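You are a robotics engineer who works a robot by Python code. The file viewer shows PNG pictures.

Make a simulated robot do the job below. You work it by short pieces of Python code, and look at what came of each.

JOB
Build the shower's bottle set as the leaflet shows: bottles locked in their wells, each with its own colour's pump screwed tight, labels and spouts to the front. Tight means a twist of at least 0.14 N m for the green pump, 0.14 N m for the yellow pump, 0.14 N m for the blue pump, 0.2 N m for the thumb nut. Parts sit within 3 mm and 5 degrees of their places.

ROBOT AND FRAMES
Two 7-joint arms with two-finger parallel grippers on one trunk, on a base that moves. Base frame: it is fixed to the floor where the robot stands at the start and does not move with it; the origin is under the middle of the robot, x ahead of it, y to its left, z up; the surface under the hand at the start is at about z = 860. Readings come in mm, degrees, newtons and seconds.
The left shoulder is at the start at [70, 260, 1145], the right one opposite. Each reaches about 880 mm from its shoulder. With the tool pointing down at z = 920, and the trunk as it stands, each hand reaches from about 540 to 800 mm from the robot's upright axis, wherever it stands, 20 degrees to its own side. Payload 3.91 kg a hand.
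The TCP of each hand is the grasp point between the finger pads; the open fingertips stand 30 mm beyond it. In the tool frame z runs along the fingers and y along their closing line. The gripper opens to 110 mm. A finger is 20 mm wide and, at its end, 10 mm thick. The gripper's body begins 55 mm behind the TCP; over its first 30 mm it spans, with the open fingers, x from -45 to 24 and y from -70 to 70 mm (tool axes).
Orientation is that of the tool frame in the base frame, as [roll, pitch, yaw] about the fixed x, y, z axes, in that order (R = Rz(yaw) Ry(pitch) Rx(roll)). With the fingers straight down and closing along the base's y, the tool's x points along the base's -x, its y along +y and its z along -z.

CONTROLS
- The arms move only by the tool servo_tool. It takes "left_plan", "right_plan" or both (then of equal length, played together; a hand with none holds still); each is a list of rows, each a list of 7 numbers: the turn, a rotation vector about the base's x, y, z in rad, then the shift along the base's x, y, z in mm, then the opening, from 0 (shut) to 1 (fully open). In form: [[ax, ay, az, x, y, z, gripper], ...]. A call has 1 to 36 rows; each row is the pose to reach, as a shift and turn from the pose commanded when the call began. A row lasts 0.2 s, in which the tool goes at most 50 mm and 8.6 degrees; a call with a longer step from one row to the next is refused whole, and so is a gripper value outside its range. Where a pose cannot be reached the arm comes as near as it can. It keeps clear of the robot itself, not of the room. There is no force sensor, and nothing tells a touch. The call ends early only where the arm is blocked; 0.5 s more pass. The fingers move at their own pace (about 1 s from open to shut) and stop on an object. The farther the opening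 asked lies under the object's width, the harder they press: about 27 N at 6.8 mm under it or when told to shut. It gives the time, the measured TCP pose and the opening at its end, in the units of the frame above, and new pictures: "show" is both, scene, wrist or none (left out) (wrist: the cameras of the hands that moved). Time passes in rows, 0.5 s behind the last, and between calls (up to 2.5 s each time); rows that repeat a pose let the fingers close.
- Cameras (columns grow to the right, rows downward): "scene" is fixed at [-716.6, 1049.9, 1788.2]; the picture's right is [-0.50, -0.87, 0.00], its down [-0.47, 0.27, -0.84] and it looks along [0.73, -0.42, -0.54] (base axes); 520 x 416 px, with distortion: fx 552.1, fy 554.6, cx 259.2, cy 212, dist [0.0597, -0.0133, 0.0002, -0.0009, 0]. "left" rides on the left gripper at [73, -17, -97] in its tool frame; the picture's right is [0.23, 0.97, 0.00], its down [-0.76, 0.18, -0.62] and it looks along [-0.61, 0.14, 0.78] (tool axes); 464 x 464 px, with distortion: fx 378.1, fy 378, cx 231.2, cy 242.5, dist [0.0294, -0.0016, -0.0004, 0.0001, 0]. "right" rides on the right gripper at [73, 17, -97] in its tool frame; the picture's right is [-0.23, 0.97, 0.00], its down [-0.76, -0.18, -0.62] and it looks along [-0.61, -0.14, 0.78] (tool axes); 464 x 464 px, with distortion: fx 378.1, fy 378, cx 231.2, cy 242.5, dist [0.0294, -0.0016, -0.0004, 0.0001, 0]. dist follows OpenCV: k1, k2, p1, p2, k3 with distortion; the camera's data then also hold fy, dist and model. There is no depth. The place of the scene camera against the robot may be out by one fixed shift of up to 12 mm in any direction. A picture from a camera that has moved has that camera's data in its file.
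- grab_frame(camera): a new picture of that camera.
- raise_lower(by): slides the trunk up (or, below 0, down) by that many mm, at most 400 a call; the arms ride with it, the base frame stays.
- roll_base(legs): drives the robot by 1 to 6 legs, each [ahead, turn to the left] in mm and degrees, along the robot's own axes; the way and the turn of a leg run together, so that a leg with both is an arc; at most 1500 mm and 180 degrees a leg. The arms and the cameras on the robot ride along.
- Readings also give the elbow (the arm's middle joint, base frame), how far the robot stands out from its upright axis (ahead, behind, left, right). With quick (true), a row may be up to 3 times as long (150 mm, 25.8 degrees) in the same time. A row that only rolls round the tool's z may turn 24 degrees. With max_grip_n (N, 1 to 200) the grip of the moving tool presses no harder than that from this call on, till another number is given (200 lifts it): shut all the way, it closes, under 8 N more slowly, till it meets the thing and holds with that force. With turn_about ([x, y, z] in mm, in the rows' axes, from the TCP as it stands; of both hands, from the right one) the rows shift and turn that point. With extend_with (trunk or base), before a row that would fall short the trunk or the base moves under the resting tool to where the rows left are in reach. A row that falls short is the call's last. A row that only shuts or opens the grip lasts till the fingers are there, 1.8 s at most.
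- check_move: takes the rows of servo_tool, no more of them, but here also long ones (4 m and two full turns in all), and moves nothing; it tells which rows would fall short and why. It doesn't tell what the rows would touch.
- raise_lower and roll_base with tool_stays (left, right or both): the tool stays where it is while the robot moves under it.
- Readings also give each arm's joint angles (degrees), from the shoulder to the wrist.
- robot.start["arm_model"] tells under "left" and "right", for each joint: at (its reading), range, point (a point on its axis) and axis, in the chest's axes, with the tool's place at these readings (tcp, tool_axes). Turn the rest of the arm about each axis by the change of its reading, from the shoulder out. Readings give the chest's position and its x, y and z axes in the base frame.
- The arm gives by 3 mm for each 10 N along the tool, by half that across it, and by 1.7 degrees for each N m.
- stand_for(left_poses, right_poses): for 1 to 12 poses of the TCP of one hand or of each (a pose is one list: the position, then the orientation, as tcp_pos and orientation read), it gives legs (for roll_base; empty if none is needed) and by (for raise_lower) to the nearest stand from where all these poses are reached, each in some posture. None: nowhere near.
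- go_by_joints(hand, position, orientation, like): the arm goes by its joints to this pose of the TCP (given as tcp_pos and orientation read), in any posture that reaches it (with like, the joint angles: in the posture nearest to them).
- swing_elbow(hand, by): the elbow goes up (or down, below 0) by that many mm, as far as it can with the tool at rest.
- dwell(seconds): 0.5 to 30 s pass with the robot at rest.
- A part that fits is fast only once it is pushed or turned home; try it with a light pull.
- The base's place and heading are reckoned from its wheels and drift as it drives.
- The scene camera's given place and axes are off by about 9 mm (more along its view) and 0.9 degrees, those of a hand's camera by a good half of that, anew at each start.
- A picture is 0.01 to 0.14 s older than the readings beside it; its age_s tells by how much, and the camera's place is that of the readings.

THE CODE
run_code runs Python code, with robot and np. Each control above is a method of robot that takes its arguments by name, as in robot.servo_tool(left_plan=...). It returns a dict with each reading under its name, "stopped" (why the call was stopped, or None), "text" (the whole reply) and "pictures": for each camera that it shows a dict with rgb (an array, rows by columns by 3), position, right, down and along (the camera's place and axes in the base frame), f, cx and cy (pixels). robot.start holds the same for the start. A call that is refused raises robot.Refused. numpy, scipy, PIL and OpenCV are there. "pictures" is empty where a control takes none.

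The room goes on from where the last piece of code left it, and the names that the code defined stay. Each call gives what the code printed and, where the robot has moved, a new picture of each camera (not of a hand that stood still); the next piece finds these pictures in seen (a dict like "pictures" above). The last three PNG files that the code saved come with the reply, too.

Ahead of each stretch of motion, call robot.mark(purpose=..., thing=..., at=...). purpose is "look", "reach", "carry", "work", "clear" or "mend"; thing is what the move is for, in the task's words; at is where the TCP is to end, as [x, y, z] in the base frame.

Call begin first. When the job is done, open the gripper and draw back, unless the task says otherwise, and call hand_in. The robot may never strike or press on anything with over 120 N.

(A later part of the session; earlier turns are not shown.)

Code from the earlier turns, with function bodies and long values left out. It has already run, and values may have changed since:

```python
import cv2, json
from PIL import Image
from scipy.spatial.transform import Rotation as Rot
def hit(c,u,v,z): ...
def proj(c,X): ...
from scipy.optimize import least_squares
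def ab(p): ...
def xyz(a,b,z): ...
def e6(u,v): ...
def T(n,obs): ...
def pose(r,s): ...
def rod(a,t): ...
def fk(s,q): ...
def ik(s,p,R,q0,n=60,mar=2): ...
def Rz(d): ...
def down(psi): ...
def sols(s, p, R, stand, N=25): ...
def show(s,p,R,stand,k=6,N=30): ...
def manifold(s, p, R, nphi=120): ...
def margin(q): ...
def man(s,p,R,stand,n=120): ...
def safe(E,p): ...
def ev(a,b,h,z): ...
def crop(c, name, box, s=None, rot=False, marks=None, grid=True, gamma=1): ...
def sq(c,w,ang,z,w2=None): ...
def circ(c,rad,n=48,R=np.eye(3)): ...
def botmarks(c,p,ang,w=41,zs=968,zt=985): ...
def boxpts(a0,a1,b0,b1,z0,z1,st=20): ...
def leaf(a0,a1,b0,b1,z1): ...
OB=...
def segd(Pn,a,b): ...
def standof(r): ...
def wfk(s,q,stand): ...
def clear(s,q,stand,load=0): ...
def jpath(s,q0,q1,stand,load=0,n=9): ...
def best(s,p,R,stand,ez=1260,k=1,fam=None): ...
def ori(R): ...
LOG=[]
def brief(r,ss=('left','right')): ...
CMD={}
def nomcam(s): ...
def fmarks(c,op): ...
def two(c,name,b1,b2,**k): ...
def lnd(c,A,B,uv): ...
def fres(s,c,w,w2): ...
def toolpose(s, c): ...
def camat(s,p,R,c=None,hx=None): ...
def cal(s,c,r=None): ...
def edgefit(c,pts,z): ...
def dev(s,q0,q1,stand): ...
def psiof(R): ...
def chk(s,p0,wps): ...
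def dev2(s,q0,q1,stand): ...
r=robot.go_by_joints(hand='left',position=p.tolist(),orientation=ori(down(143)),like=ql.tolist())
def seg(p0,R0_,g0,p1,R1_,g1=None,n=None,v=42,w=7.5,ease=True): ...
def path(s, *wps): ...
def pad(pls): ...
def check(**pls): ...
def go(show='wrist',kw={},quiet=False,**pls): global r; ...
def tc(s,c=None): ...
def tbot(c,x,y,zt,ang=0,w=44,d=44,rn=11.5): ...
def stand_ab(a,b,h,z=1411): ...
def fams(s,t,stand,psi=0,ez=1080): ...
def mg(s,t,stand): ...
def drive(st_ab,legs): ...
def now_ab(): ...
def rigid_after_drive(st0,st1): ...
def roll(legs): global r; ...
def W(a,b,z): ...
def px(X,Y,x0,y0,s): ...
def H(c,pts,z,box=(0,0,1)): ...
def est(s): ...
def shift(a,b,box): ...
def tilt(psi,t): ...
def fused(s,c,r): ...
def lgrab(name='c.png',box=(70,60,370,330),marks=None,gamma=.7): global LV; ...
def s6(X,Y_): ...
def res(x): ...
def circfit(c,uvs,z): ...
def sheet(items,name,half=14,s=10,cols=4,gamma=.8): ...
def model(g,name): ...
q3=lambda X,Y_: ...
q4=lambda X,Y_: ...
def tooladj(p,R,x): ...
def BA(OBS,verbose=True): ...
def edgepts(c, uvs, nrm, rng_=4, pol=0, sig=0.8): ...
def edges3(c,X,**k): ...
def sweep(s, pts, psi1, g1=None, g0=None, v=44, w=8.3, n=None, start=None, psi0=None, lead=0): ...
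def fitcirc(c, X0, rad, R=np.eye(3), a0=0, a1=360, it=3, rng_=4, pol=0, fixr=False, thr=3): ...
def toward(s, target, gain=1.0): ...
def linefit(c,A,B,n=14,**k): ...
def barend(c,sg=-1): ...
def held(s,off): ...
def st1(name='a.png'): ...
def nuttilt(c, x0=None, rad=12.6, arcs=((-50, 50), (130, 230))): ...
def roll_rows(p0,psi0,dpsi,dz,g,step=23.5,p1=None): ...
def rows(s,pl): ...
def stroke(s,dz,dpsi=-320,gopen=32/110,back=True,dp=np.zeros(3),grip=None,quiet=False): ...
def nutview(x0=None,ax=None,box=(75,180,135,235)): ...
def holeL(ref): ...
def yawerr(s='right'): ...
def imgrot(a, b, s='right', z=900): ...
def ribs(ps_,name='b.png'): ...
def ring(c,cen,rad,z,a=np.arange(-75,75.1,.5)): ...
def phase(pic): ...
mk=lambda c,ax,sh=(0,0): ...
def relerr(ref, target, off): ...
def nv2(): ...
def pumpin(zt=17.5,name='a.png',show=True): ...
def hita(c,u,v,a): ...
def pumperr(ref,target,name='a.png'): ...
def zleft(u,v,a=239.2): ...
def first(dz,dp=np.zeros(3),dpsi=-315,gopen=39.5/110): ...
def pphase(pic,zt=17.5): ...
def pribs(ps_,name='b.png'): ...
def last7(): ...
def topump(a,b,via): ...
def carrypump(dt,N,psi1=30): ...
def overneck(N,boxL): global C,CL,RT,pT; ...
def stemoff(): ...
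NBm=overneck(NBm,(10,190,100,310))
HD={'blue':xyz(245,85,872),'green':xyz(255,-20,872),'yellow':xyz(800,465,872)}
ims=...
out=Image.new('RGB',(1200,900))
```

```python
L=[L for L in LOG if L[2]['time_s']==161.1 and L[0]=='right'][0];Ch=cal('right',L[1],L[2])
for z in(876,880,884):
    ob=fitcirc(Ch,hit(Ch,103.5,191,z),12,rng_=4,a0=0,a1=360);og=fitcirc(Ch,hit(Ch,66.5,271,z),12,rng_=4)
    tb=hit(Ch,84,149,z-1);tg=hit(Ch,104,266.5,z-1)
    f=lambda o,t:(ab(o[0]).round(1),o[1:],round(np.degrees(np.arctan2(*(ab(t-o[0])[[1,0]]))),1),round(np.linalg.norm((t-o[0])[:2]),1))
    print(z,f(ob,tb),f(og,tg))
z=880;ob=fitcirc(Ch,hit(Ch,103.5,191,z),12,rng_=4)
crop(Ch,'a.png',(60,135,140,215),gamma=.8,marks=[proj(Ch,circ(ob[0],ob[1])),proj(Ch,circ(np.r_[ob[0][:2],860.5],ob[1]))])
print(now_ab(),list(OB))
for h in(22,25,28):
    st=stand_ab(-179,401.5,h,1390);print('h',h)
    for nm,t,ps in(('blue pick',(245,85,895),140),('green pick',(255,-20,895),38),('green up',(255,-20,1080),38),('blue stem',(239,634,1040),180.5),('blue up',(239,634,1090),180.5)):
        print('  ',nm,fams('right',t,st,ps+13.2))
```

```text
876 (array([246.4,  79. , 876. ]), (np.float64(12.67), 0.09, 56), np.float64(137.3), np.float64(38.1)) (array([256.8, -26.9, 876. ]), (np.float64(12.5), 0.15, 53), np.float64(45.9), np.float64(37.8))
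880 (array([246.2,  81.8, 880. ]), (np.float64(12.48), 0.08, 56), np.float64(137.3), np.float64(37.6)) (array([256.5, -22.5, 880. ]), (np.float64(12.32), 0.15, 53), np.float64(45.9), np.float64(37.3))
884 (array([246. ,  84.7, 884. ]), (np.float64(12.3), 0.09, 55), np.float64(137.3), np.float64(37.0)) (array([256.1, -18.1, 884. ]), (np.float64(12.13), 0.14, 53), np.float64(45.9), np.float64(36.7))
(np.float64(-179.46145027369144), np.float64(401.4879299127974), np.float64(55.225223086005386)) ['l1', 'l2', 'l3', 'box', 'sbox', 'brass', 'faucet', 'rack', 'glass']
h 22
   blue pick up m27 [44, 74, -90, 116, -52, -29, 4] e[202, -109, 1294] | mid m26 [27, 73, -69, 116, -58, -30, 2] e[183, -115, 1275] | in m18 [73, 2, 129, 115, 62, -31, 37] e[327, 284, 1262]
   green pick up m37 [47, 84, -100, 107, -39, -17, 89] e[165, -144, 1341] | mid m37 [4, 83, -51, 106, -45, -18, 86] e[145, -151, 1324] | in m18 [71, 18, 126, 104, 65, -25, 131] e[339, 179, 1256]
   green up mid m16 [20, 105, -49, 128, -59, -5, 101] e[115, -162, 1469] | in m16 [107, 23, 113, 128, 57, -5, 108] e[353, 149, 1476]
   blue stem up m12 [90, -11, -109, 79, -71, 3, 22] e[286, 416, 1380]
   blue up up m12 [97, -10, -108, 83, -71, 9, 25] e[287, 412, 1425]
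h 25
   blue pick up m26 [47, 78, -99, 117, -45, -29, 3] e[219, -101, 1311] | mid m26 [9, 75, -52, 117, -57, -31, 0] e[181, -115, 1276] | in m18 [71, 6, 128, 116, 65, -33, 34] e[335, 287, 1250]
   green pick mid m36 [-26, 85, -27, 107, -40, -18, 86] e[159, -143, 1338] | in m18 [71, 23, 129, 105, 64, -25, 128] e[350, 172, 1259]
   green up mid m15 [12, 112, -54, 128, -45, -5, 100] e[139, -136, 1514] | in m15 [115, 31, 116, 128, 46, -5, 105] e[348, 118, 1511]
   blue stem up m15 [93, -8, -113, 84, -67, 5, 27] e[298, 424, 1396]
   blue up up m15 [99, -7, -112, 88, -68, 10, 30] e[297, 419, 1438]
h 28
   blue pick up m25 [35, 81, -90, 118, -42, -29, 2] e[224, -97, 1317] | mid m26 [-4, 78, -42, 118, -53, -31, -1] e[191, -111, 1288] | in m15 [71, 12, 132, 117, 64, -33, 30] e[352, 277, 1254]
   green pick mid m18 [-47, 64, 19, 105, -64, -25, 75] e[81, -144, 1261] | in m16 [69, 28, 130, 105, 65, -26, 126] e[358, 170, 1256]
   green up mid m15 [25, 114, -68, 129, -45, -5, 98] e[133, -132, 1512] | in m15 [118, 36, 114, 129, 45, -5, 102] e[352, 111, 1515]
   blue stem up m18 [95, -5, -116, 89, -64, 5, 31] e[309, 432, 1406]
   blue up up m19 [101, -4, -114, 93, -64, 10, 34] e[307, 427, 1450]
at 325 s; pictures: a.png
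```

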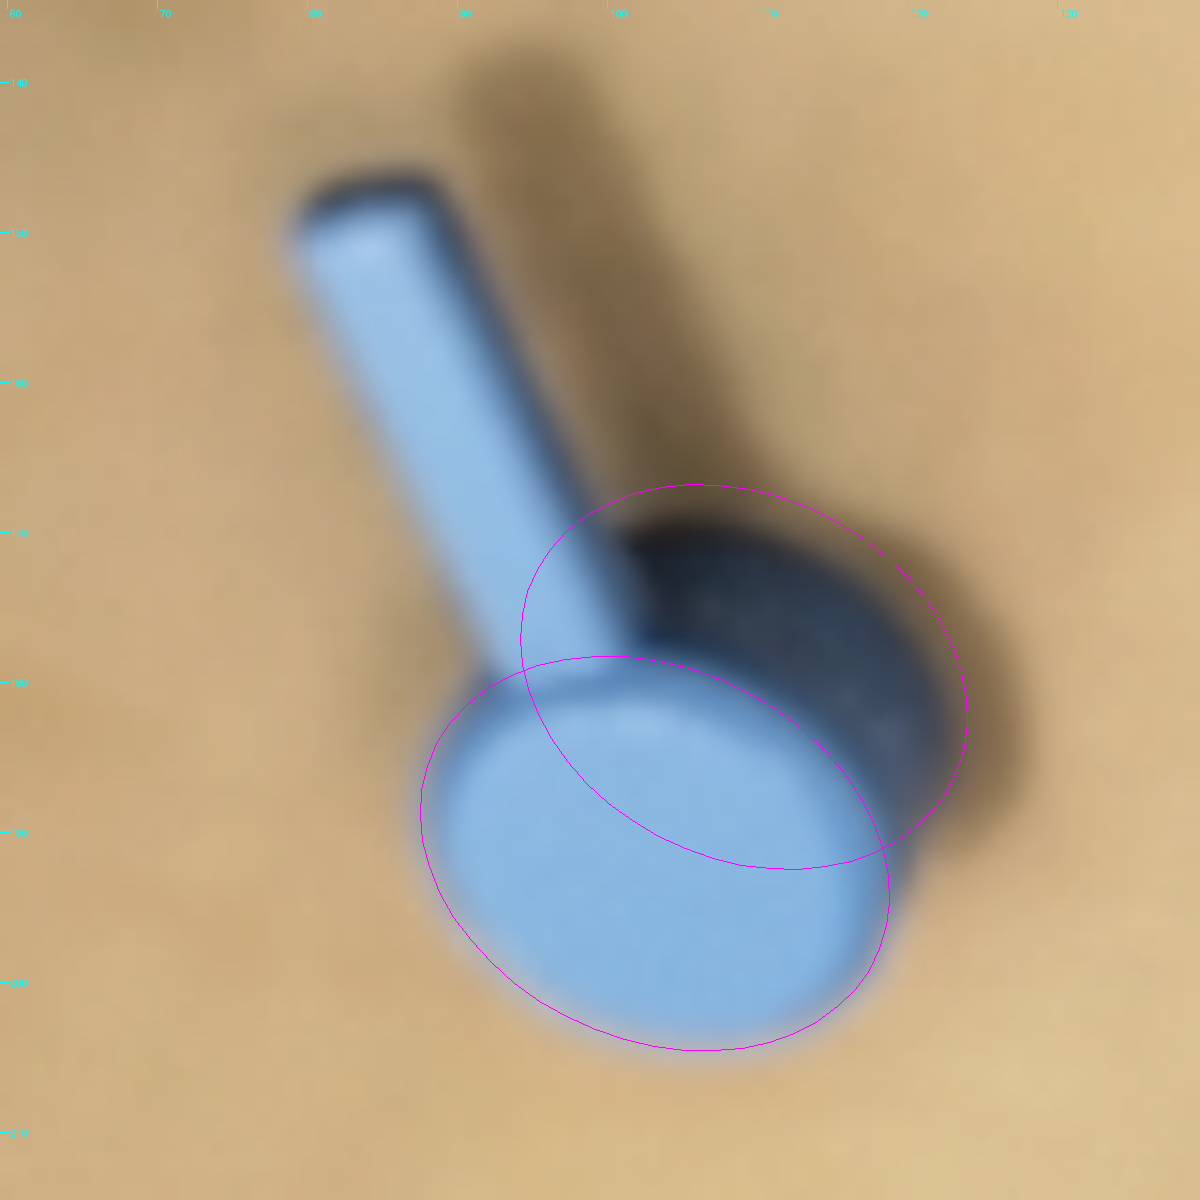

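```python
stA=stand_ab(-179.4,401.5,22,1390)
for t,ps in(((298,368,1070),137),((290,230,1010),137),((246,80,950),137),((290,200,960),150),((310,350,1000),160),((290,500,1060),170),((239,634,1070),180.5),((300,350,1030),130),((290,150,980),90),((256,-24,950),46)):
    q,E,_=man('right',xyz(*t),down(ps+13.2),stA,90);k=(q[:,2]<-60)&(E[:,2]>1080)
    if k.any():
        i=np.argmax(margin(q[k]));print(t,margin(q[k])[i].round(),q[k][i].round(),clear('right',q[k][i],stA))
    else: print(t,'none',fams('right',t,stA,ps+13.2))
# left hand waiting pose
for ps in(-40,-34,-28):
    pL=xyz(60,820,1110);RL=tilt(ps+13.2,30);cl=camat('left',pL,RL,LV)
    print(ps,[np.ravel(proj(cl,xyz(239,b,1025))).round() for b in(634,704,772)],fams.__name__)
    q,E,_=man('left',pL,RL,stA,90);i=np.argmin(np.abs(q-np.array(r['left_joint angles'])).sum(1));print(q[i].round(),margin(q)[i],ab(E[i]).round())
print(r['left_joint angles'],CMD['left'][0],r['left_tcp_pos'])
```

```text
(298, 368, 1070) 16.0 [ 108.   24. -131.  122.  -53.   -3.   66.] (71, 'f2', 'l1')
(290, 230, 1010) 17.0 [  96.   49. -129.  127.  -59.  -17.   47.] (50, 'f2', 'l1')
(246, 80, 950) 17.0 [  83.   77. -130.  124.  -50.  -25.   14.] (62, 'f2', 'l1')
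(290, 200, 960) 21.0 [  78.   57. -114.  121.  -63.  -23.   22.] (37, 'f2', 'l1')
(310, 350, 1000) 23.0 [  93.   30. -124.  115.  -59.  -11.   33.] (46, 'cam', 'l1')
(290, 500, 1060) 24.0 [ 100.    8. -120.  104.  -60.    3.   36.] (89, 'cam', 'l1')
(239, 634, 1070) 13.0 [  94.  -10. -109.   82.  -71.    7.   24.] (138, 'f1', 'glass')
(300, 350, 1030) 21.0 [  98.   29. -126.  120.  -59.   -9.   68.] (47, 'f2', 'l1')
(290, 150, 980) 16.0 [  74.   67. -104.  123.  -68.  -21.   75.] (20, 'f2', 'l1')
(256, -24, 950) none mid m30 [-33, 93, -15, 114, -44, -15, 84] e[154, -153, 1384] | in m20 [81, 22, 125, 113, 63, -19, 114] e[356, 160, 1322]
-40 [array([166., 249.]), array([224., 244.]), array([292., 237.])] fams
[ 83.  75. -95. 138. -53.  -9.  86.] 5.8042378760324596 [-225. 1048. 1372.]
-34 [array([140., 243.]), array([201., 240.]), array([269., 236.])] fams
[ 67.  74. -76. 140. -59. -13.  93.] 3.657999460864545 [-229. 1045. 1346.]
-28 [array([113., 236.]), array([177., 235.]), array([247., 235.])] fams
[ 102.   72. -120.  142.  -45.  -19.   99.] 2.244745194475371 [-213. 1048. 1404.]
[86.1, 43.4, -93.7, 125.1, -56.8, -12.1, 99.4] [-230.35  835.67 1110.  ] [-232.7, 835.2, 1110.7]
at 325 s; pictures: none, as the robot has not moved
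```

```python
out=Image.new('RGB',(1392,928));k=0
for T in(201.3,203.2,237.9,287.8,324.8,215.7):
    L=[L for L in LOG if abs(L[2]['time_s']-T)<.06 and L[0]=='right'][0];c=cal('right',L[1],L[2])
    mk=[]
    for b in(1100,1300,1500): mk.append((proj(c,[xyz(a,b,0) for a in range(-400,900,50) if (xyz(a,b,0)-c['position'])@np.array(c['along'])>500]),{1100:'red',1300:'yellow',1500:'cyan'}[b]))
    out.paste(crop(c,None,(0,0,464,464),s=1,gamma=.7,marks=[m for m in mk if len(m[0])>1]),(464*(k%3),464*(k//3)));k+=1
out.save('a.png');crop(LV,'b.png',(0,0,464,464),s=2,gamma=.8)
```

```text
at 325 s; pictures: a.png, b.png
```

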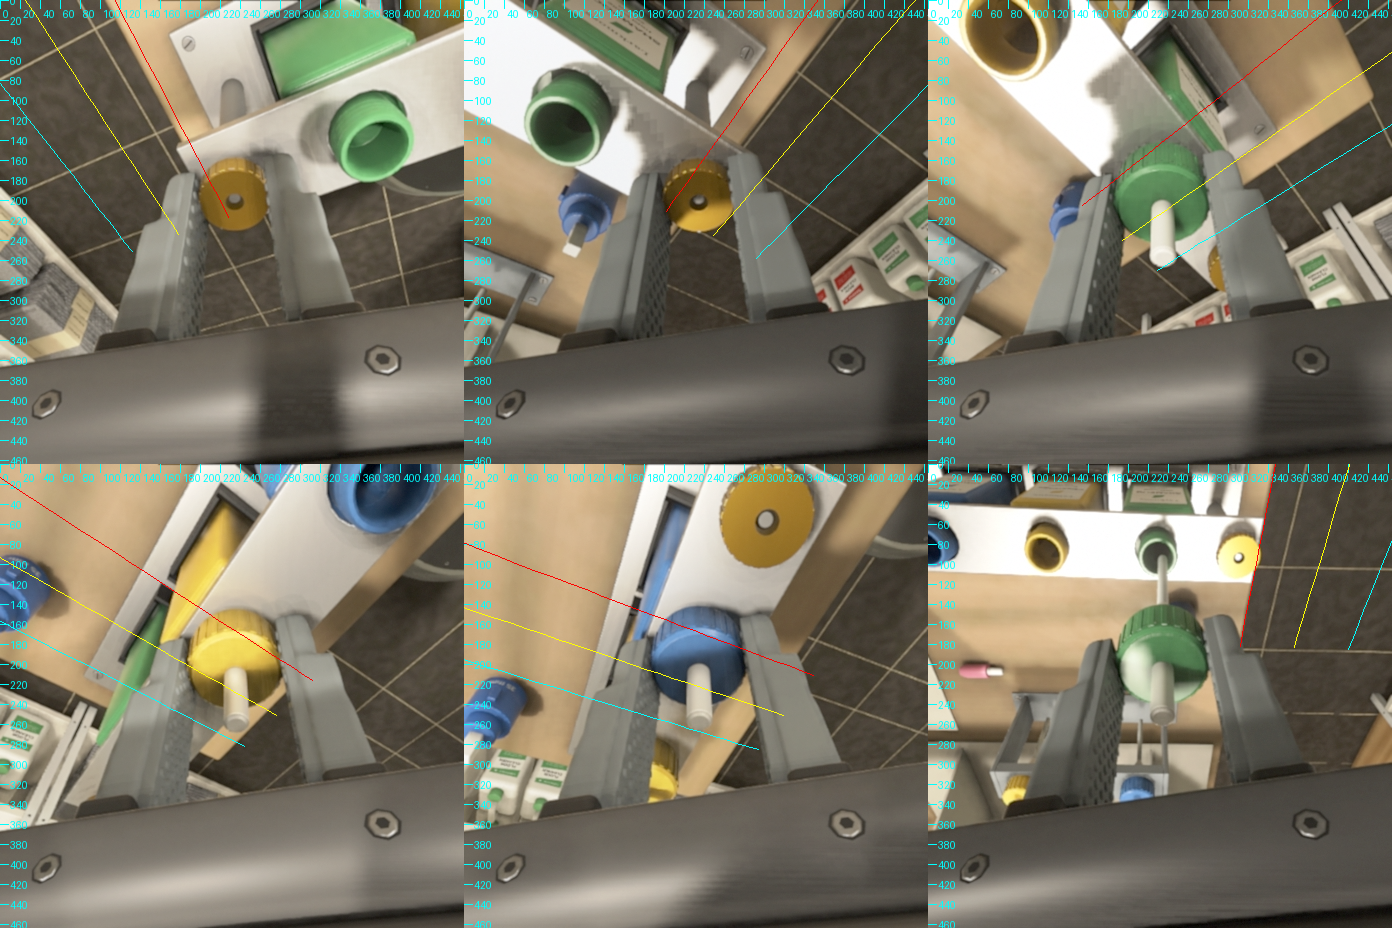

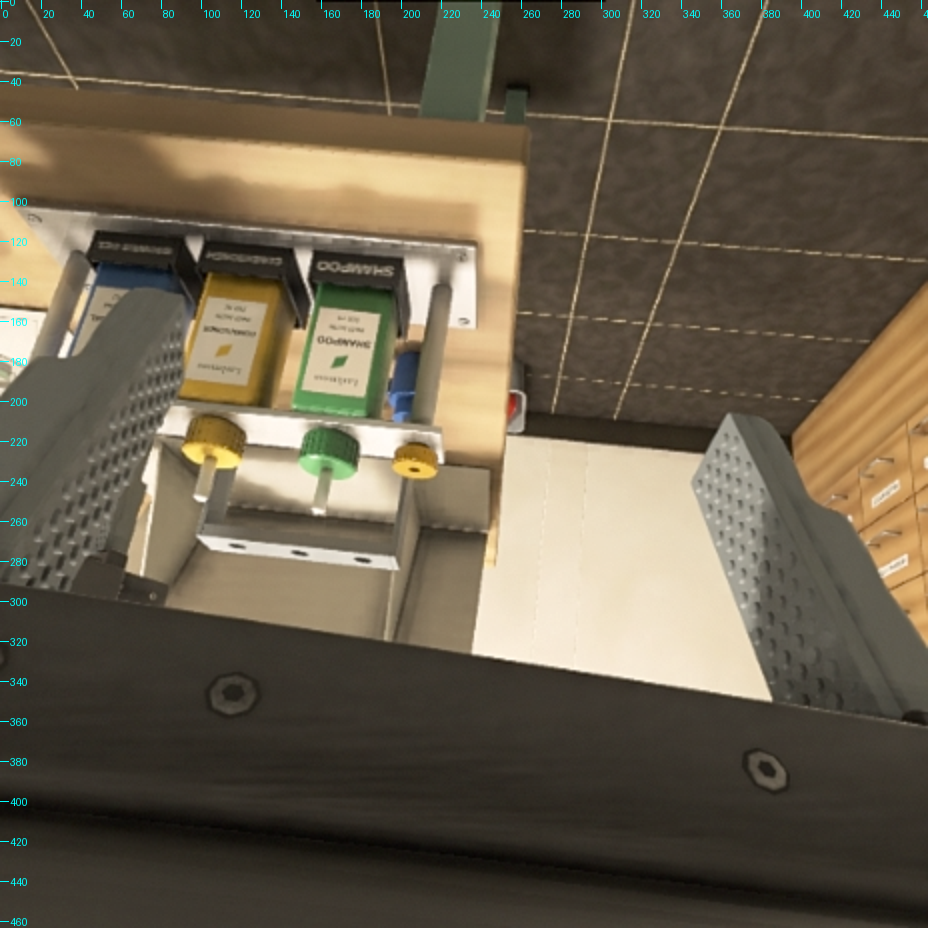

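```python
stB=stand_ab(-40,470,60,1400);st0=standof(r)
for (a,b,z,ps) in((25,900,1090,-44),(30,920,1090,-46),(40,940,1090,-50)):
    pL=xyz(a,b,z);RL=tilt(ps+13.2,30);cl=camat('left',pL,RL,LV)
    print((a,b,z,ps),[np.ravel(proj(cl,xyz(239,b_,1025))).round() for b_ in(634,704,772)])
    for st in(st0,stA,stB):
        q,E,_=man('left',pL,RL,st,90);i=np.argmin(np.abs(q-np.array(r['left_joint angles'])).sum(1));print('   ',q[i].round(),margin(q)[i].round(),ab(E[i]).round())
for nm,t,ps in(('green stem',(239,772,1045),180.5),('yellow stem',(239,704,1045),180.5),('yellow pick',(800,465,893),90),('yellow up',(790,460,1190),90),('over',(520,500,1200),130),('green carry',(330,420,1080),100)):
    print(nm,fams('right',t,stB,ps+13.2))
for leg in([[155,38]],[[0,-8],[160,46]]):
    print(drive((-179.4,401.5,22),leg)[-1])
```

```text
(25, 900, 1090, -44) [array([147., 285.]), array([193., 281.]), array([245., 278.])]
    [ 86.  32. -96.  97. -58.  13.  57.] 26.0 [-307.  984. 1357.]
    [ 29.  82. -38. 126. -60.   3.  62.] 18.0 [-301. 1035. 1341.]
    [ 80.  45. -93. 122. -59.   3.  61.] 22.0 [-301. 1031. 1348.]
(30, 920, 1090, -46) [array([143., 286.]), array([185., 283.]), array([234., 278.])]
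    [ 87.  31. -97.  91. -58.  17.  51.] 26.0 [-297.  983. 1361.]
    [ 69.  84. -82. 122. -54.   7.  58.] 22.0 [-293. 1039. 1370.]
    [ 82.  44. -96. 117. -58.   7.  56.] 26.0 [-295. 1033. 1358.]
(40, 940, 1090, -50) [array([146., 289.]), array([185., 284.]), array([231., 279.])]
    [ 86.  28. -95.  81. -64.  21.  42.] 20.0 [-276.  978. 1357.]
    [  99.   82. -116.  116.  -51.   13.   52.] 28.0 [-274. 1044. 1390.]
    [  87.   42. -101.  111.  -56.   13.   50.] 28.0 [-278. 1037. 1376.]
green stem up m23 [97, 8, -120, 117, -61, -7, 75] e[433, 714, 1428]
yellow stem 
yellow pick up m26 [62, 55, -120, 29, -43, 33, 54] e[577, 432, 1274] | mid m34 [27, 38, 43, 36, -31, -81, -54] e[513, 406, 1158]
yellow up up m1 [131, 70, -146, 63, -81, 19, 48] e[587, 335, 1476] | mid m27 [-37, 120, 0, 71, -57, 35, 62] e[574, 355, 1531] | in m28 [121, 34, 118, 73, 50, 37, 126] e[555, 511, 1541]
over mid m6 [-13, 133, -15, 137, -39, 9, 71] e[507, 337, 1639] | in m6 [136, 7, 124, 137, 32, 9, 66] e[417, 599, 1657]
green carry 
[-64.53 501.35  60.  ]
[-54.99 495.25  60.  ]
at 325 s; pictures: none, as the robot has not moved
```

```python
def bestm(t,ps,st,ez=1200):
    q,E,_=man('right',xyz(*t),down(ps+13.2),st,90)
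    if len(q)==0: return None
    k=(q[:,2]<30)&(E[:,2]>ez)
    if not k.any(): return None
    i=np.argmax(margin(q[k]));return int(margin(q[k])[i])
keys=[((239,772,1045),180.5),((239,704,1040),180.5),((239,704,1085),180.5),((800,465,893),90),((790,460,1185),90),((600,570,1185),120),((430,680,1150),160)]
for d_ in(160,175,190):
    for h in(42,46,50,54):
        a,b,_=drive((-179.4,401.5,22),[[d_,0]])[-1];st=stand_ab(a,b,h,1400)
        sh=np.array([a,b])+Rz(h)[:2,:2]@[70,-260]
        print(d_,h,sh.round(),round(np.linalg.norm(sh-[800,465])),[bestm(t,ps,st) for t,ps in keys])
```

```text
160 42 [195. 315.] 623 [13, 16, 17, None, 9, 15, 24]
160 46 [205. 331.] 610 [16, 18, 17, 18, 8, 15, 19]
160 50 [213. 348.] 598 [19, 22, 19, 18, 12, 13, 17]
160 54 [220. 365.] 588 [23, 20, 9, 19, 18, 15, 17]
175 42 [209. 321.] 609 [11, 16, 15, 18, 11, 17, 24]
175 46 [219. 337.] 595 [14, 17, 18, 15, 10, 15, 24]
175 50 [227. 354.] 584 [18, 17, 18, 21, 14, 14, 21]
175 54 [234. 371.] 573 [20, 16, 15, 30, 20, 18, 16]
190 42 [223. 326.] 594 [11, 13, 15, 13, 11, 16, 21]
190 46 [232. 342.] 581 [14, 16, 15, 21, 11, 13, 18]
190 50 [241. 359.] 569 [16, 19, 17, 32, 17, 14, 17]
190 54 [248. 376.] 559 [20, 18, 13, 33, 23, 13, 6]
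at 325 s; pictures: none, as the robot has not moved
```

```python
p=CMD['right'][0].copy();ps=psiof(CMD['right'][1]);g=39.5/110
pr=[(p,down(ps),g)]+sweep('right',[p+[0,0,30],np.r_[p[:2],1072]],ps+40,g0=g,g1=42/110,n=6,lead=0)
pl=path('left',dict(p=xyz(30,915,1090),R=tilt(-48+13.2,30),n=7))
print(check(right=pr,left=pl))
robot.mark(purpose='clear',thing='blue pump',at=list(pr[-1][0]))
go(right=pr,left=pl)
C=cal('right',r['pictures']['right'],r);LV=r['pictures']['left'];CL=cal('left',LV,r)
crop(CL,'c.png',(100,170,300,330),gamma=.8,marks=[proj(CL,xyz(239,b,1021)) for b in(634.5,704,771.7)])
st0=standof(r);print([clear('right',np.array(r['right_joint angles']),(st0[0],st0[1],st0[2]+t,st0[3])) for t in(0,-11,-22,-33)])
```

```text
every row is in reach
right [  89.4  674.3 1073.5] ab [ 241.   636.1 1073.5] psi 178.4 tz [-0.0, -0.005, -1.0] open 41.4 q [98.1, 30.9, -111.2, 122.2, -71.9, -2.8, 69.5] elb [ 409.  495. 1414.]
left [-181.7  897.4 1088. ] ab [  28.   915.2 1088. ] psi -34.6 tz [0.411, -0.285, -0.866] open 109.9 q [87.6, 30.8, -97.5, 91.3, -58.6, 17.8, 50.6] elb [-296.  983. 1360.]
t 327.1 stand [-266.1  349.4   68.4 1379.4]
  err right [-0.2 -0.8  1.5] [-0.3   0.01  0.4 ]
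  err left [-2.  -0.3 -2. ] [-0.07  0.05  0.15]
[(144, 'f1', 'glass'), (113, 'cam', 'l1'), (79, 'f2', 'l1'), (69, 'f2', 'l1')]
at 327 s; pictures: scene, right, left, c.png
```

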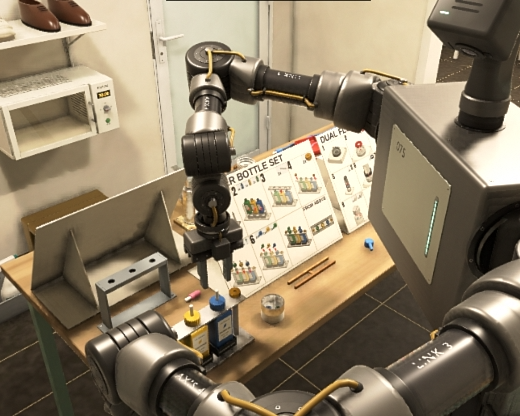

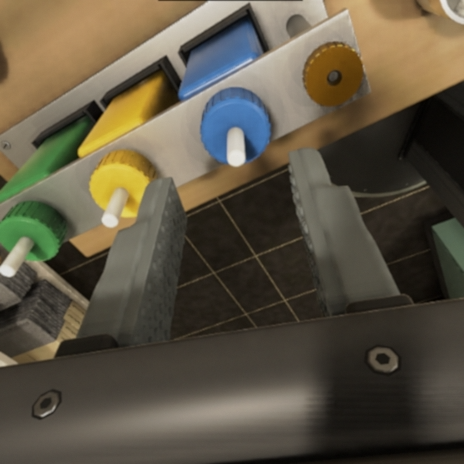

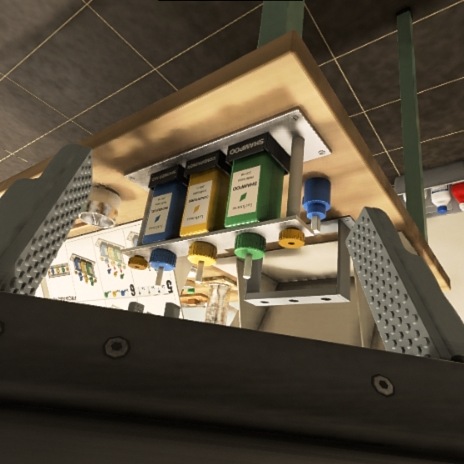

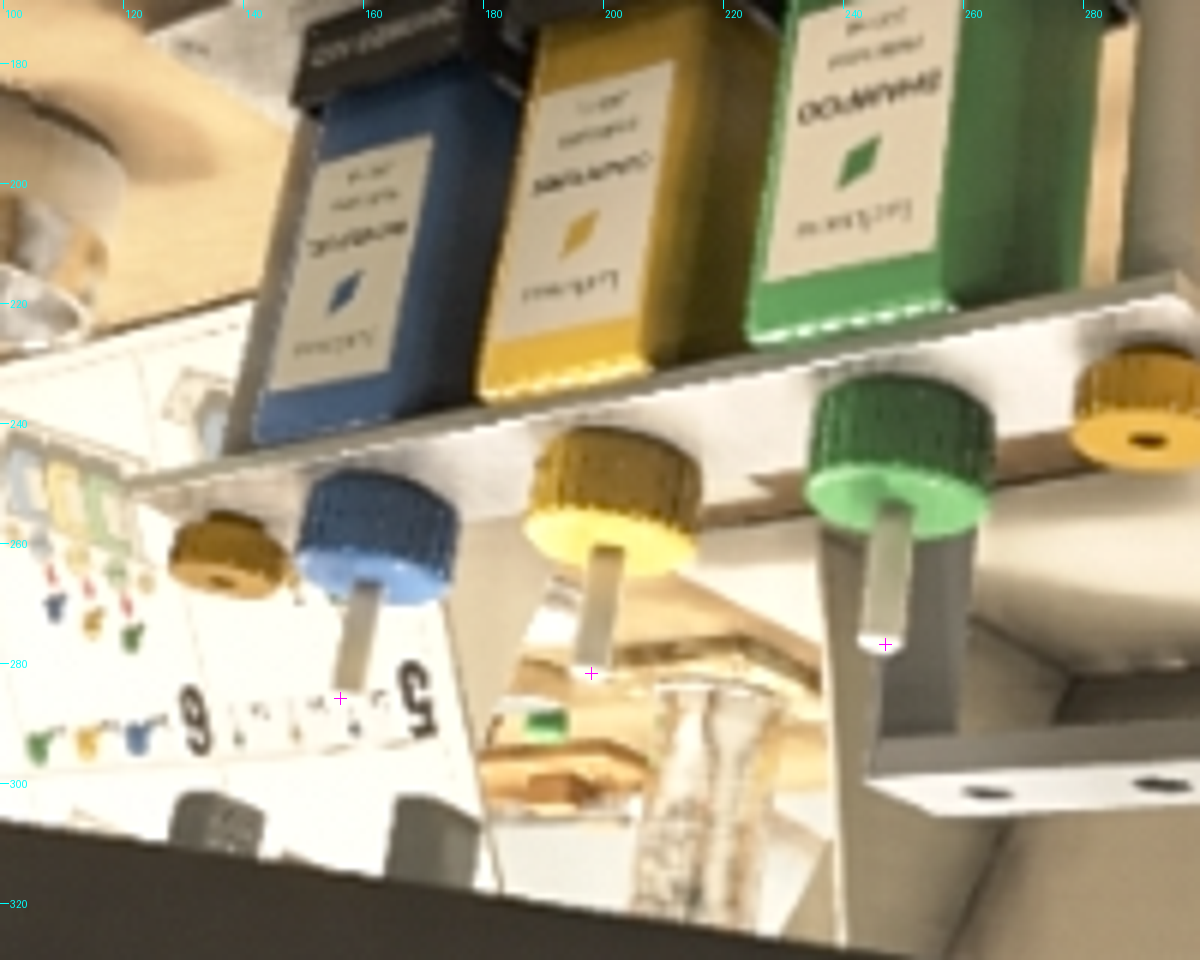

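```python
Cst=C
for nm,u in(('b',(236.3,158)),('y',(110,219)),('g',(8,270))):
    o=fitcirc(C,hit(C,*u,1020.5),3.6,rng_=3,fixr=True,a0=90,a1=270);print(nm,ab(o[0]).round(1),o[1:])
def roll2(legs):
    global r
    s0=standof(r);keep=CMD['left'];r=robot.roll_base(legs=[[float(a),float(b)] for a,b in legs],tool_stays='left');rigid_after_drive(s0,standof(r));CMD['left']=keep;brief(r);print('ab',np.round(now_ab(),1),r['stopped'])
    for s in CMD: print('  err',s,(np.array(r[s+'_tcp_pos'])-CMD[s][0]).round(1),np.degrees(Rot.from_matrix(pose(r,s)[1]@CMD[s][1].T).as_rotvec()).round(2))
robot.mark(purpose='reach',thing='blue spout head',at=list(xyz(246.3,80.5,893)))
roll2([[0,-33]])
ps=psiof(CMD['right'][1]);print(ps)
pr=sweep('right',[xyz(292,230,1015),xyz(250,95,955),xyz(246.3,80.5,935)],137.3+13.2,g1=40/110)
print(len(pr),check(right=pr))
```

```text
b [ 239.3  634.8 1020.5] (3.6, 0.09, 60)
y [ 238.9  702.  1020.5] (3.6, 0.07, 60)
g [ 238.4  769.2 1020.5] (3.6, 0.06, 60)
left [-183.9  896.7 1089.6] ab [  25.7  915.  1089.6] psi -34.4 tz [0.414, -0.286, -0.864] open 109.9 q [79.9, 83.9, -94.7, 122.1, -52.9, 8.0, 57.0] elb [-296. 1040. 1373.]
right [ 206.4  432.  1074.2] ab [ 299.6  373.5 1074.2] psi 145.8 tz [-0.005, -0.007, -1.0] open 41.4 q [96.5, 30.8, -111.3, 121.4, -71.8, -4.0, 68.8] elb [ 365.  160. 1416.]
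t 332.6 stand [-266.6  349.6   35.8 1388.5]
ab [-179.7  401.2   22.6] None
  err right [-2.1 -0.2  2.2] [-0.41  0.28  0.42]
  err left [-4.2 -1.  -0.4] [-0.18 -0.12  0.35]
145.383529489692
10 every row is in reach
at 333 s; pictures: scene, right, left
```

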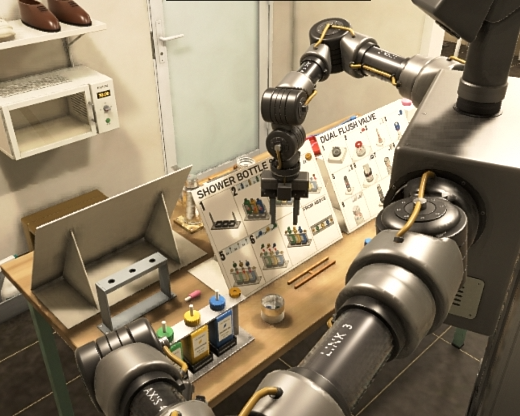

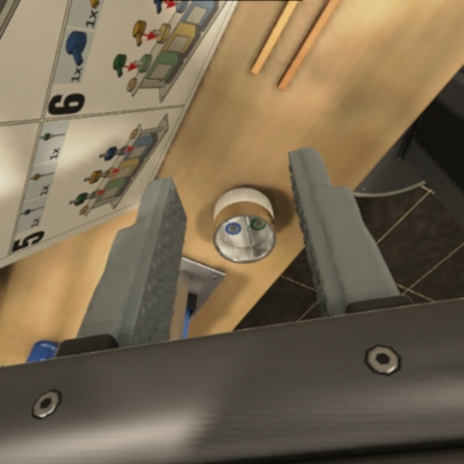

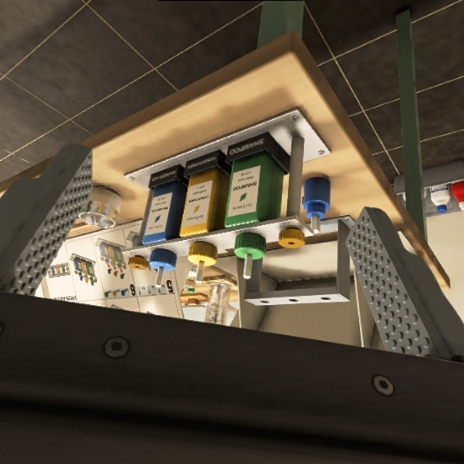

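```python
crop(r['pictures']['right'],None,(0,0,240,250),s=4,gamma=1,grid=False).rotate(-95,expand=True).save('b.png')
go(right=pr)
C=cal('right',r['pictures']['right'],r)
crop(C,'a.png',(170,90,300,260),gamma=.8,marks=[proj(C,circ(xyz(246.3,80.5,878),12.6))])
```

```text
Traceback (most recent call last):
  File "code147", line 1, in <module>
    crop(r['pictures']['right'],None,(0,0,240,250),s=4,gamma=1,grid=False).rotate(-95,expand=True).save('b.png')
         ~~~~~~~~~~~~~^^^^^^^^^
KeyError: 'right'
at 333 s; pictures: none, as the robot has not moved
```

```python
Pq=robot.grab_frame(camera='right')['pictures']['right']
crop(Pq,None,(0,0,240,250),s=4,gamma=1,grid=False).rotate(-95,expand=True).save('b.png')
go(right=pr)
C=cal('right',r['pictures']['right'],r)
crop(C,'a.png',(170,90,300,260),gamma=.8,marks=[proj(C,circ(xyz(246.3,80.5,878),12.6))])
```

```text
right [220.3 133.5 936.9] ab [245.   79.7 936.9] psi 150.9 tz [-0.004, -0.008, -1.0] open 39.8 q [76.5, 76.8, -124.0, 122.8, -49.8, -26.2, 12.3] elb [ 221. -108. 1346.]
t 335.3 stand [-265.7  348.6   35.8 1389.5]
  err right [-1.1 -1.1  1.9] [-0.44  0.24  0.4 ]
at 335 s; pictures: scene, right, b.png, a.png
```

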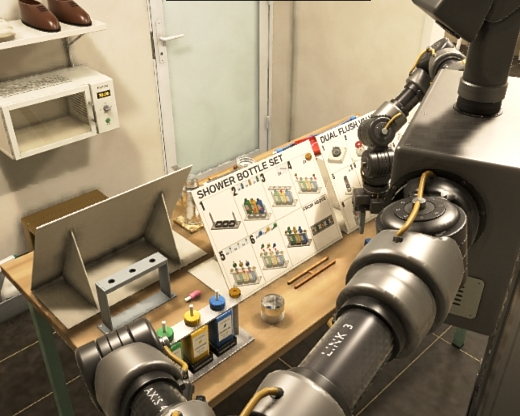

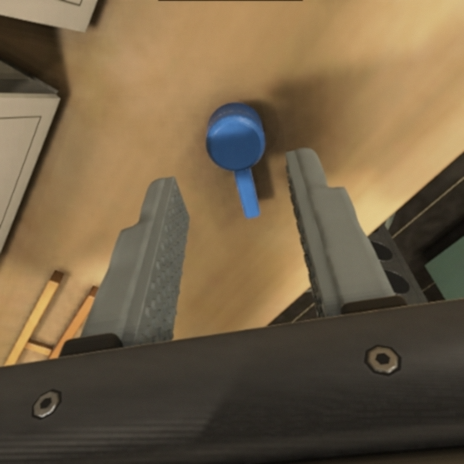

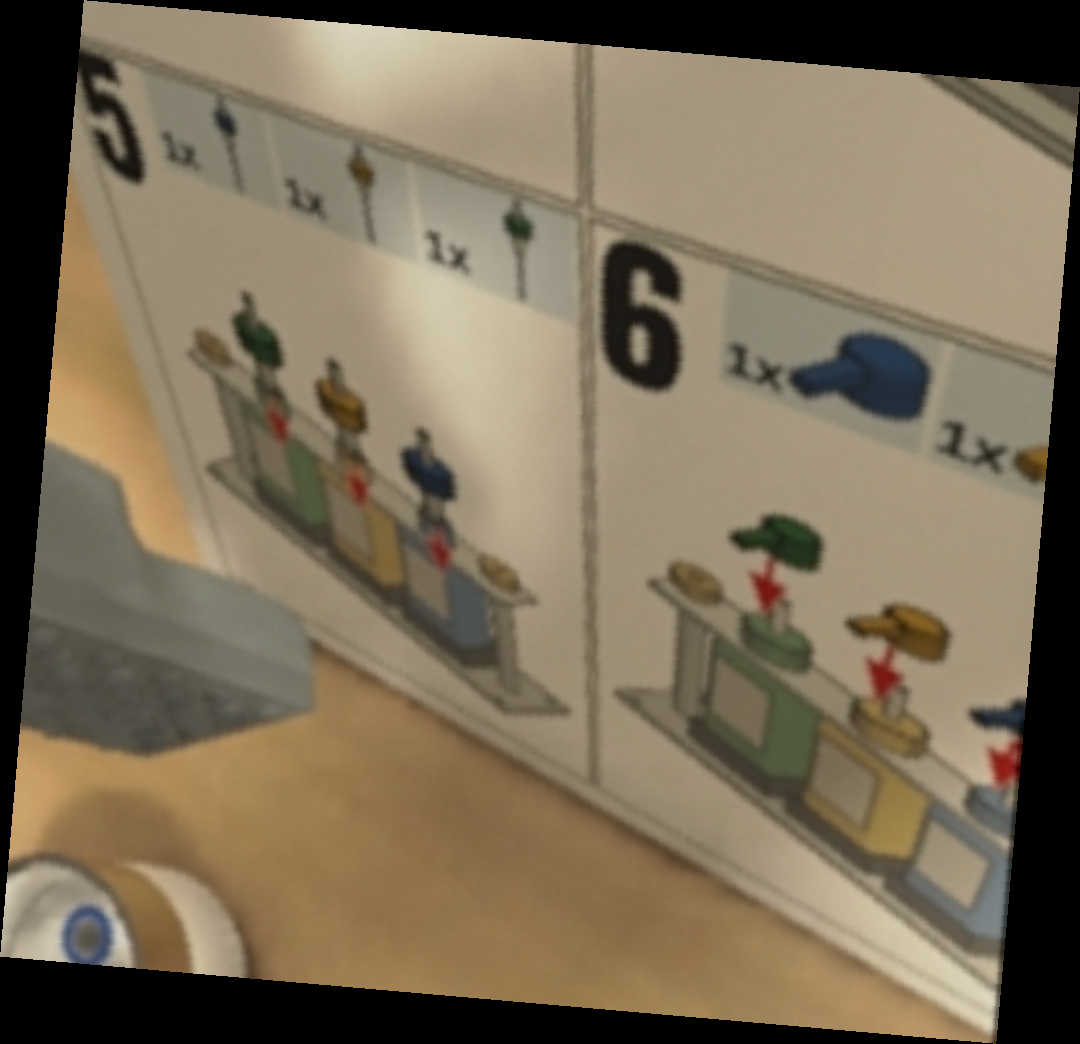

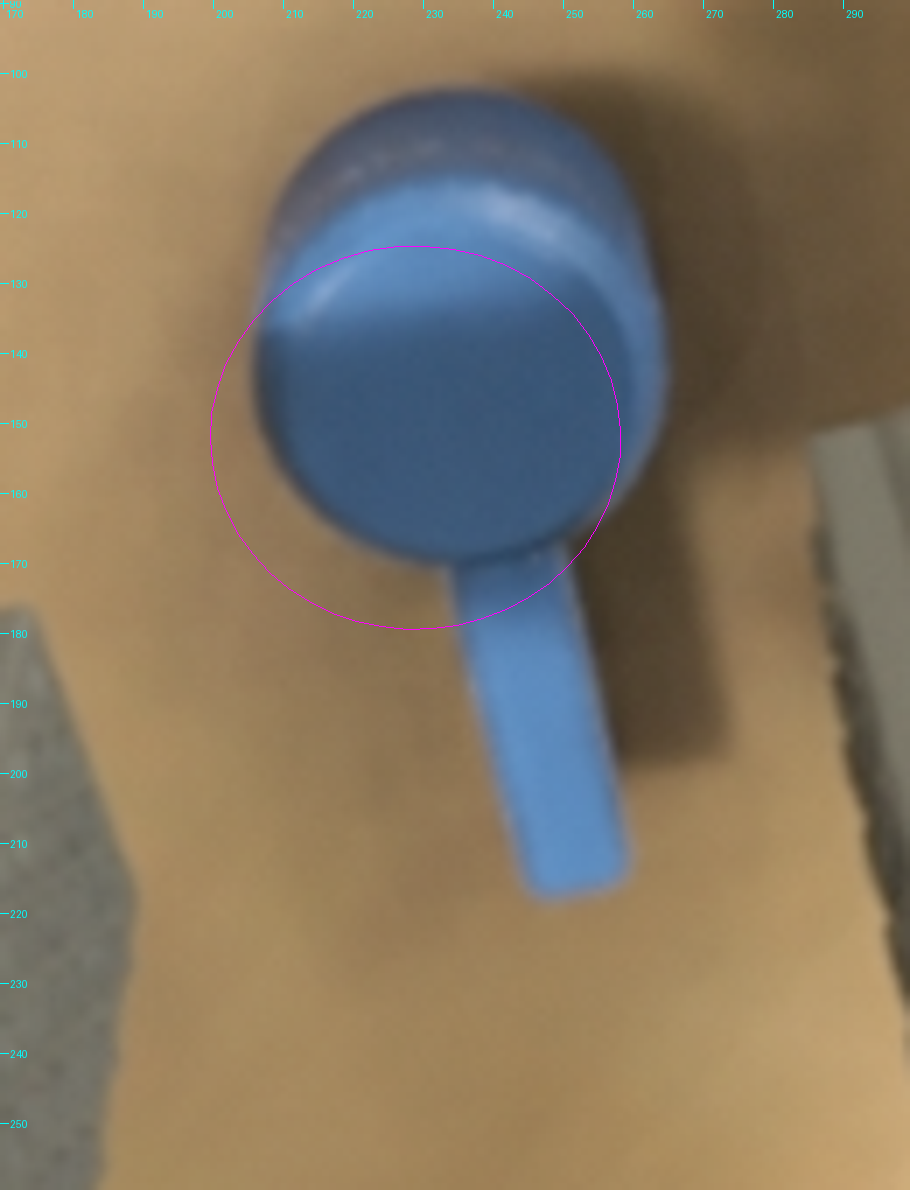

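```python
def sil(c,X,R_,z0,z1):
    # outline of an upright cylinder between z0 and z1, as an image polygon
    P=np.vstack([proj(c,circ([X[0],X[1],z0],R_,90)),proj(c,circ([X[0],X[1],z1],R_,90))]).astype(np.float32)
    return cv2.convexHull(P)[:,0,:].astype(float)
def polyd(poly,Q):
    A=poly;B=np.roll(poly,-1,0);out=[]
    for q in Q:
        t=np.clip(((q-A)*(B-A)).sum(1)/np.maximum(((B-A)**2).sum(1),1e-9),0,1);d=np.linalg.norm(A+t[:,None]*(B-A)-q,axis=1).min()
        out.append(d*np.sign(cv2.pointPolygonTest(poly.astype(np.float32),(float(q[0]),float(q[1])),True)))
    return np.array(out)
def colormask(c,col):
    a=np.asarray(c['rgb']).astype(float);s=a.sum(2)+1
    return {'blue':(a[...,2]-a[...,0])/s,'green':(a[...,1]-a[...,0])/s,'yellow':(a[...,0]+a[...,1]-2*a[...,2])/s}[col]
from skimage import measure as skm
```

```text
Traceback (most recent call last):
  File "code149", line 14, in <module>
    from skimage import measure as skm
ModuleNotFoundError: No module named 'skimage'
at 335 s; pictures: none, as the robot has not moved
```

```python
def outline(c,col,seed,thr):
    m=cv2.resize(colormask(c,col).astype(np.float32),None,fx=4,fy=4,interpolation=cv2.INTER_CUBIC);b=(m>thr).astype(np.uint8)
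    n,lab=cv2.connectedComponents(b);k=lab[int(seed[1]*4),int(seed[0]*4)]
    cs=cv2.findContours((lab==k).astype(np.uint8),cv2.RETR_EXTERNAL,cv2.CHAIN_APPROX_NONE)[0];Q=max(cs,key=len)[:,0,:].astype(float)
    return (Q+.5)/4-.5
cm=colormask(C,'blue');print(cm[145,235],cm[107,235],cm[145,195],cm[145,275],cm[195,248])
Q=outline(C,'blue',(235,145),-.02)[::6]
body=Q[(Q[:,1]<163)|((Q[:,0]<230)&(Q[:,1]<172))]
X0=hit(C,235,143,877)
f=least_squares(lambda x:polyd(sil(C,x[:2],x[2],860.5,x[3]),body),[X0[0],X0[1],12.5,877],loss='cauchy',f_scale=.5,diff_step=None,x_scale=1,jac=lambda x:np.array([(polyd(sil(C,(x+d)[:2],(x+d)[2],860.5,(x+d)[3]),body)-polyd(sil(C,(x-d)[:2],(x-d)[2],860.5,(x-d)[3]),body))/.2 for d in np.eye(4)*.1]).T)
print(ab(np.r_[f.x[:2],0]),f.x[2:],np.abs(f.fun).mean())
def spoutdir(c,Q,cen,z,r0=17,r1=34):
    W=np.array([hit(c,*q,z) for q in Q])[:,:2]-cen[:2];d=np.linalg.norm(W,axis=1);k=(d>r0)&(d<r1)
    far=W[d>d.max()-2].mean(0);u=far/np.linalg.norm(far);k&=(W@u>r0*.9);n=np.array([-u[1],u[0]]);out=[]
    for sg in(1,-1):
        kk=k&(sg*(W@n)>0);pf=np.polyfit(W[kk]@u,W[kk]@n,1);out.append((np.degrees(np.arctan2(u[1],u[0])+np.arctan(pf[0])),np.polyval(pf,25)))
    return np.degrees(np.arctan2(u[1],u[0])+np.arctan((out[0][1]+out[1][1])/50)).round(1),np.round(out,1).tolist(),d.max().round(1)
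for z in(872,875): print(z,spoutdir(C,Q,f.x,z))
crop(C,'a.png',(190,90,280,230),gamma=.8,marks=[(Q,'yellow'),sil(C,f.x[:2],f.x[2],860.5,f.x[3])]);HBl=f.x.copy()
```

```text
0.2835820895522388 0.15311004784688995 -0.2 -0.20134228187919462 0.2803234501347709
[245.49  76.31   0.  ] [ 12.73 875.17] 0.18497557313343443
872 (np.float64(150.0), [[150.0, 4.3], [150.8, -4.3]], np.float64(41.6))
875 (np.float64(150.5), [[149.6, 4.2], [151.1, -4.2]], np.float64(39.6))
at 335 s; pictures: a.png
```

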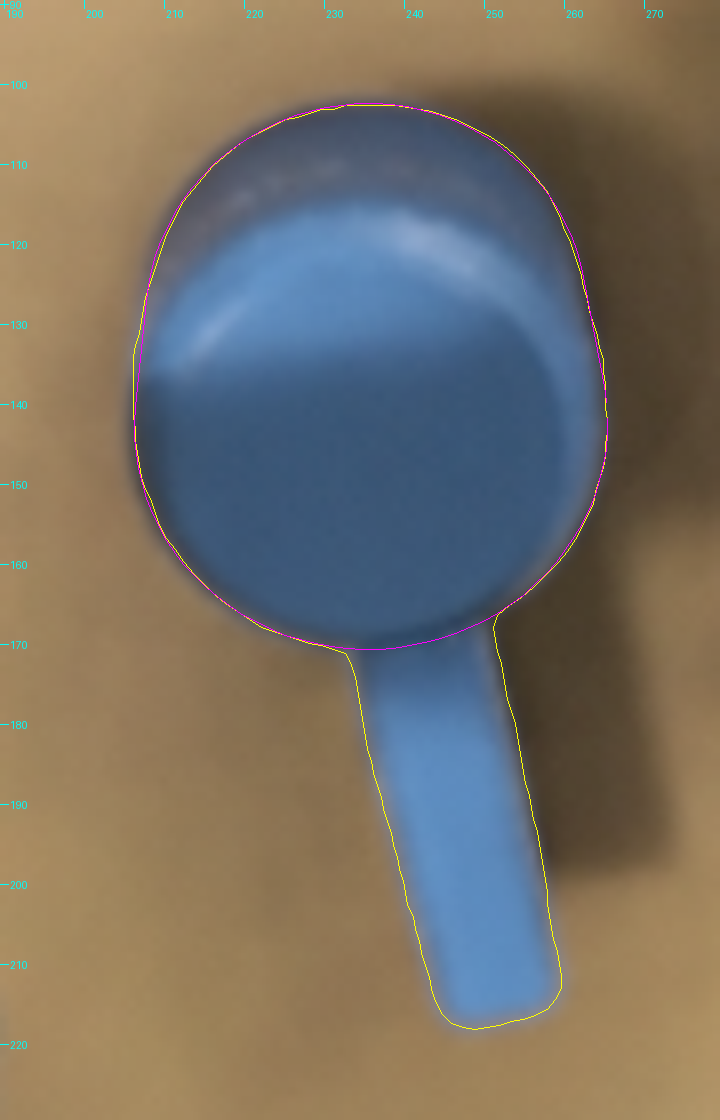

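```python
t2=np.r_[HBl[:2],893.];t=toward('right',t2);t=t2+(t-t2)*.7;print(t-t2)
go(right=path('right',dict(p=np.r_[t[:2],918],R=down(150),n=2,g=38/110),dict(p=t,n=3)))
def numjac(fn,x,h=.1): return np.array([(fn(x+d)-fn(x-d))/(2*h) for d in np.eye(len(x))*h]).T
def headfit(c,col,seed,thr,x0,H=14.7,R_=12.7,sgn=1,keep=None,name='a.png',box=(180,130,300,310),fixz=False):
    # x0: centre x,y and the height of the bottom; sgn=+1 world frame, -1 tool frame
    Q=outline(c,col,seed,thr)[::5];S=lambda x:sil(c,x[:2],R_,x[2] if not fixz else x0[2],(x[2] if not fixz else x0[2])+sgn*H)
    x=np.array(x0,float)
    for lim in(7,3,1.5):
        B=Q[np.abs(polyd(S(x),Q))<lim]
        if keep is not None: B=B[keep(B)]
        fn=lambda x:np.r_[polyd(S(x),B),.01*(x[2]-x0[2])];o=least_squares(fn,x,jac=lambda x:numjac(fn,x),loss='cauchy',f_scale=.5);x=o.x
    sp=spoutdir(c,Q,x,x[2]+sgn*13)
    if name: crop(c,name,box,gamma=.8,marks=[(Q,'yellow'),S(x)])
    return x.round(2),len(B),round(float(np.abs(o.fun).mean()),2),sp
c=tc('right',r['pictures']['right'])
print(headfit(c,'blue',(235,200),-.02,[0,0,32.5],sgn=-1));print(headfit(c,'blue',(235,200),-.02,[0,0,est('right')[2]-860.5],sgn=-1,fixz=True))
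```

```text
[ 0.77  0.74 -1.06]
right [223.2 130.1 892.8] ab [247.   75.7 892.8] psi 150.4 tz [-0.002, -0.011, -1.0] open 38.5 q [69.5, 73.2, -124.7, 116.0, -40.9, -26.5, 8.1] elb [ 232.  -95. 1327.]
t 336.7 stand [-265.6  348.9   35.8 1389.5]
  err right [ 0.9 -1.   0.9] [-0.62  0.12  0.4 ]
(array([-0.18, -0.5 , 33.18]), 147, 0.47, (np.float64(180.1), [[180.9, 3.8], [179.7, -3.7]], np.float64(41.3)))
(array([-0.01, -0.45, 32.86]), 145, 0.46, (np.float64(180.1), [[180.9, 3.8], [179.7, -3.7]], np.float64(41.1)))
at 337 s; pictures: scene, right, a.png
```

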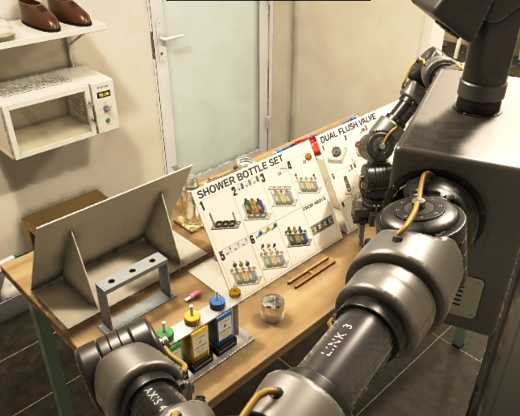

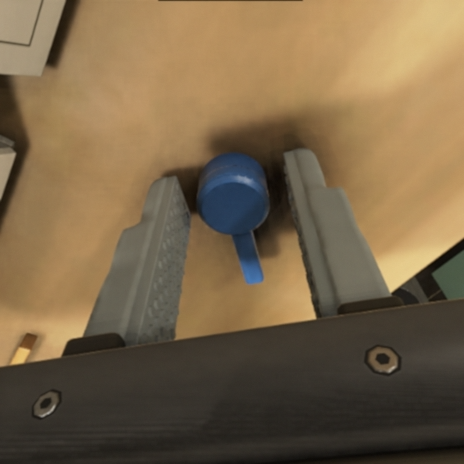

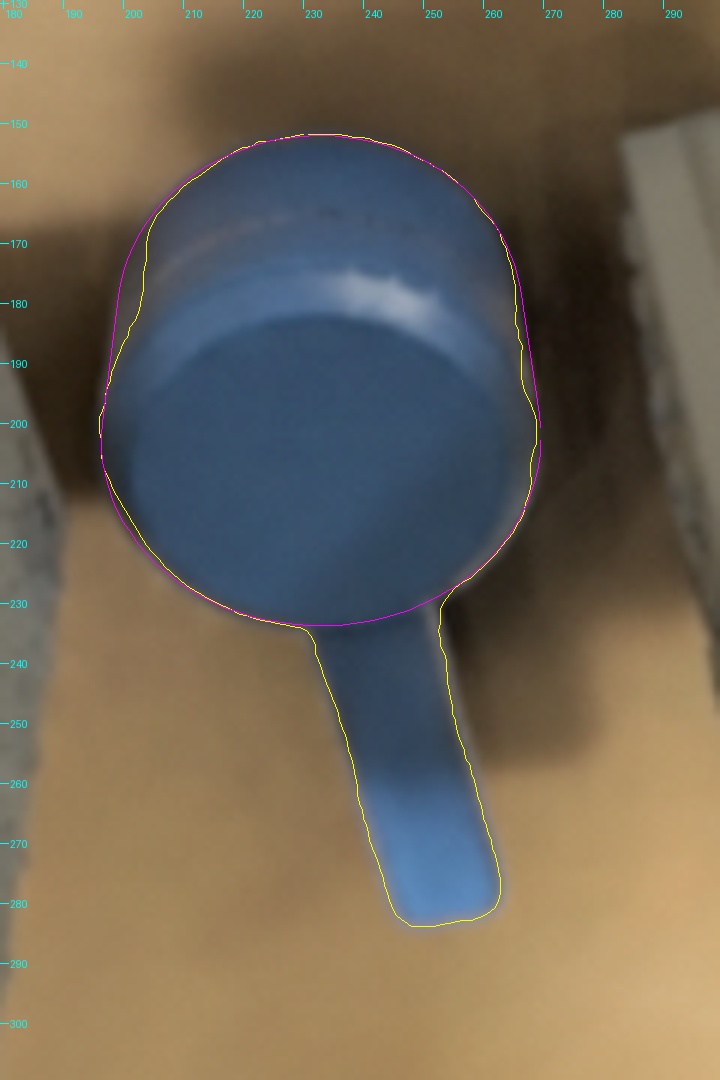

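```python
p=CMD['right'][0].copy();ps=psiof(CMD['right'][1])
tg=xyz(239.3,634.6,1094)+[.8,.8,-1]
pr=[(p,down(ps),0)]+sweep('right',[p+[0,0,25],xyz(275,180,972),xyz(300,350,1030),xyz(280,520,1088),tg],193.5,g0=0,lead=1)
print(len(pr),check(right=pr))
robot.mark(purpose='carry',thing='blue spout head onto the blue pump stem',at=list(xyz(239.3,634.6,1042)))
go(right=pr,kw=dict(max_grip_n=200))
c=tc('right',r['pictures']['right']);C=cal('right',r['pictures']['right'],r)
crop(C,'a.png',(180,60,300,300),gamma=.8,marks=[proj(C,xyz(239.3,634.6,1020))]);lgrab('c.png',box=(100,200,300,340))
```

```text
20 every row is in reach
right [  86.7  673.5 1096. ] ab [ 238.2  635.9 1096. ] psi -166.1 tz [0.001, -0.005, -1.0] open 24.8 q [99.2, -10.4, -111.0, 84.4, -68.5, 11.4, 27.1] elb [ 287.  418. 1441.]
t 341.4 stand [-265.7  349.6   35.8 1393. ]
  err right [-2.2  0.2  3. ] [-0.29 -0.07  0.4 ]
at 341 s; pictures: scene, right, a.png, c.png
```

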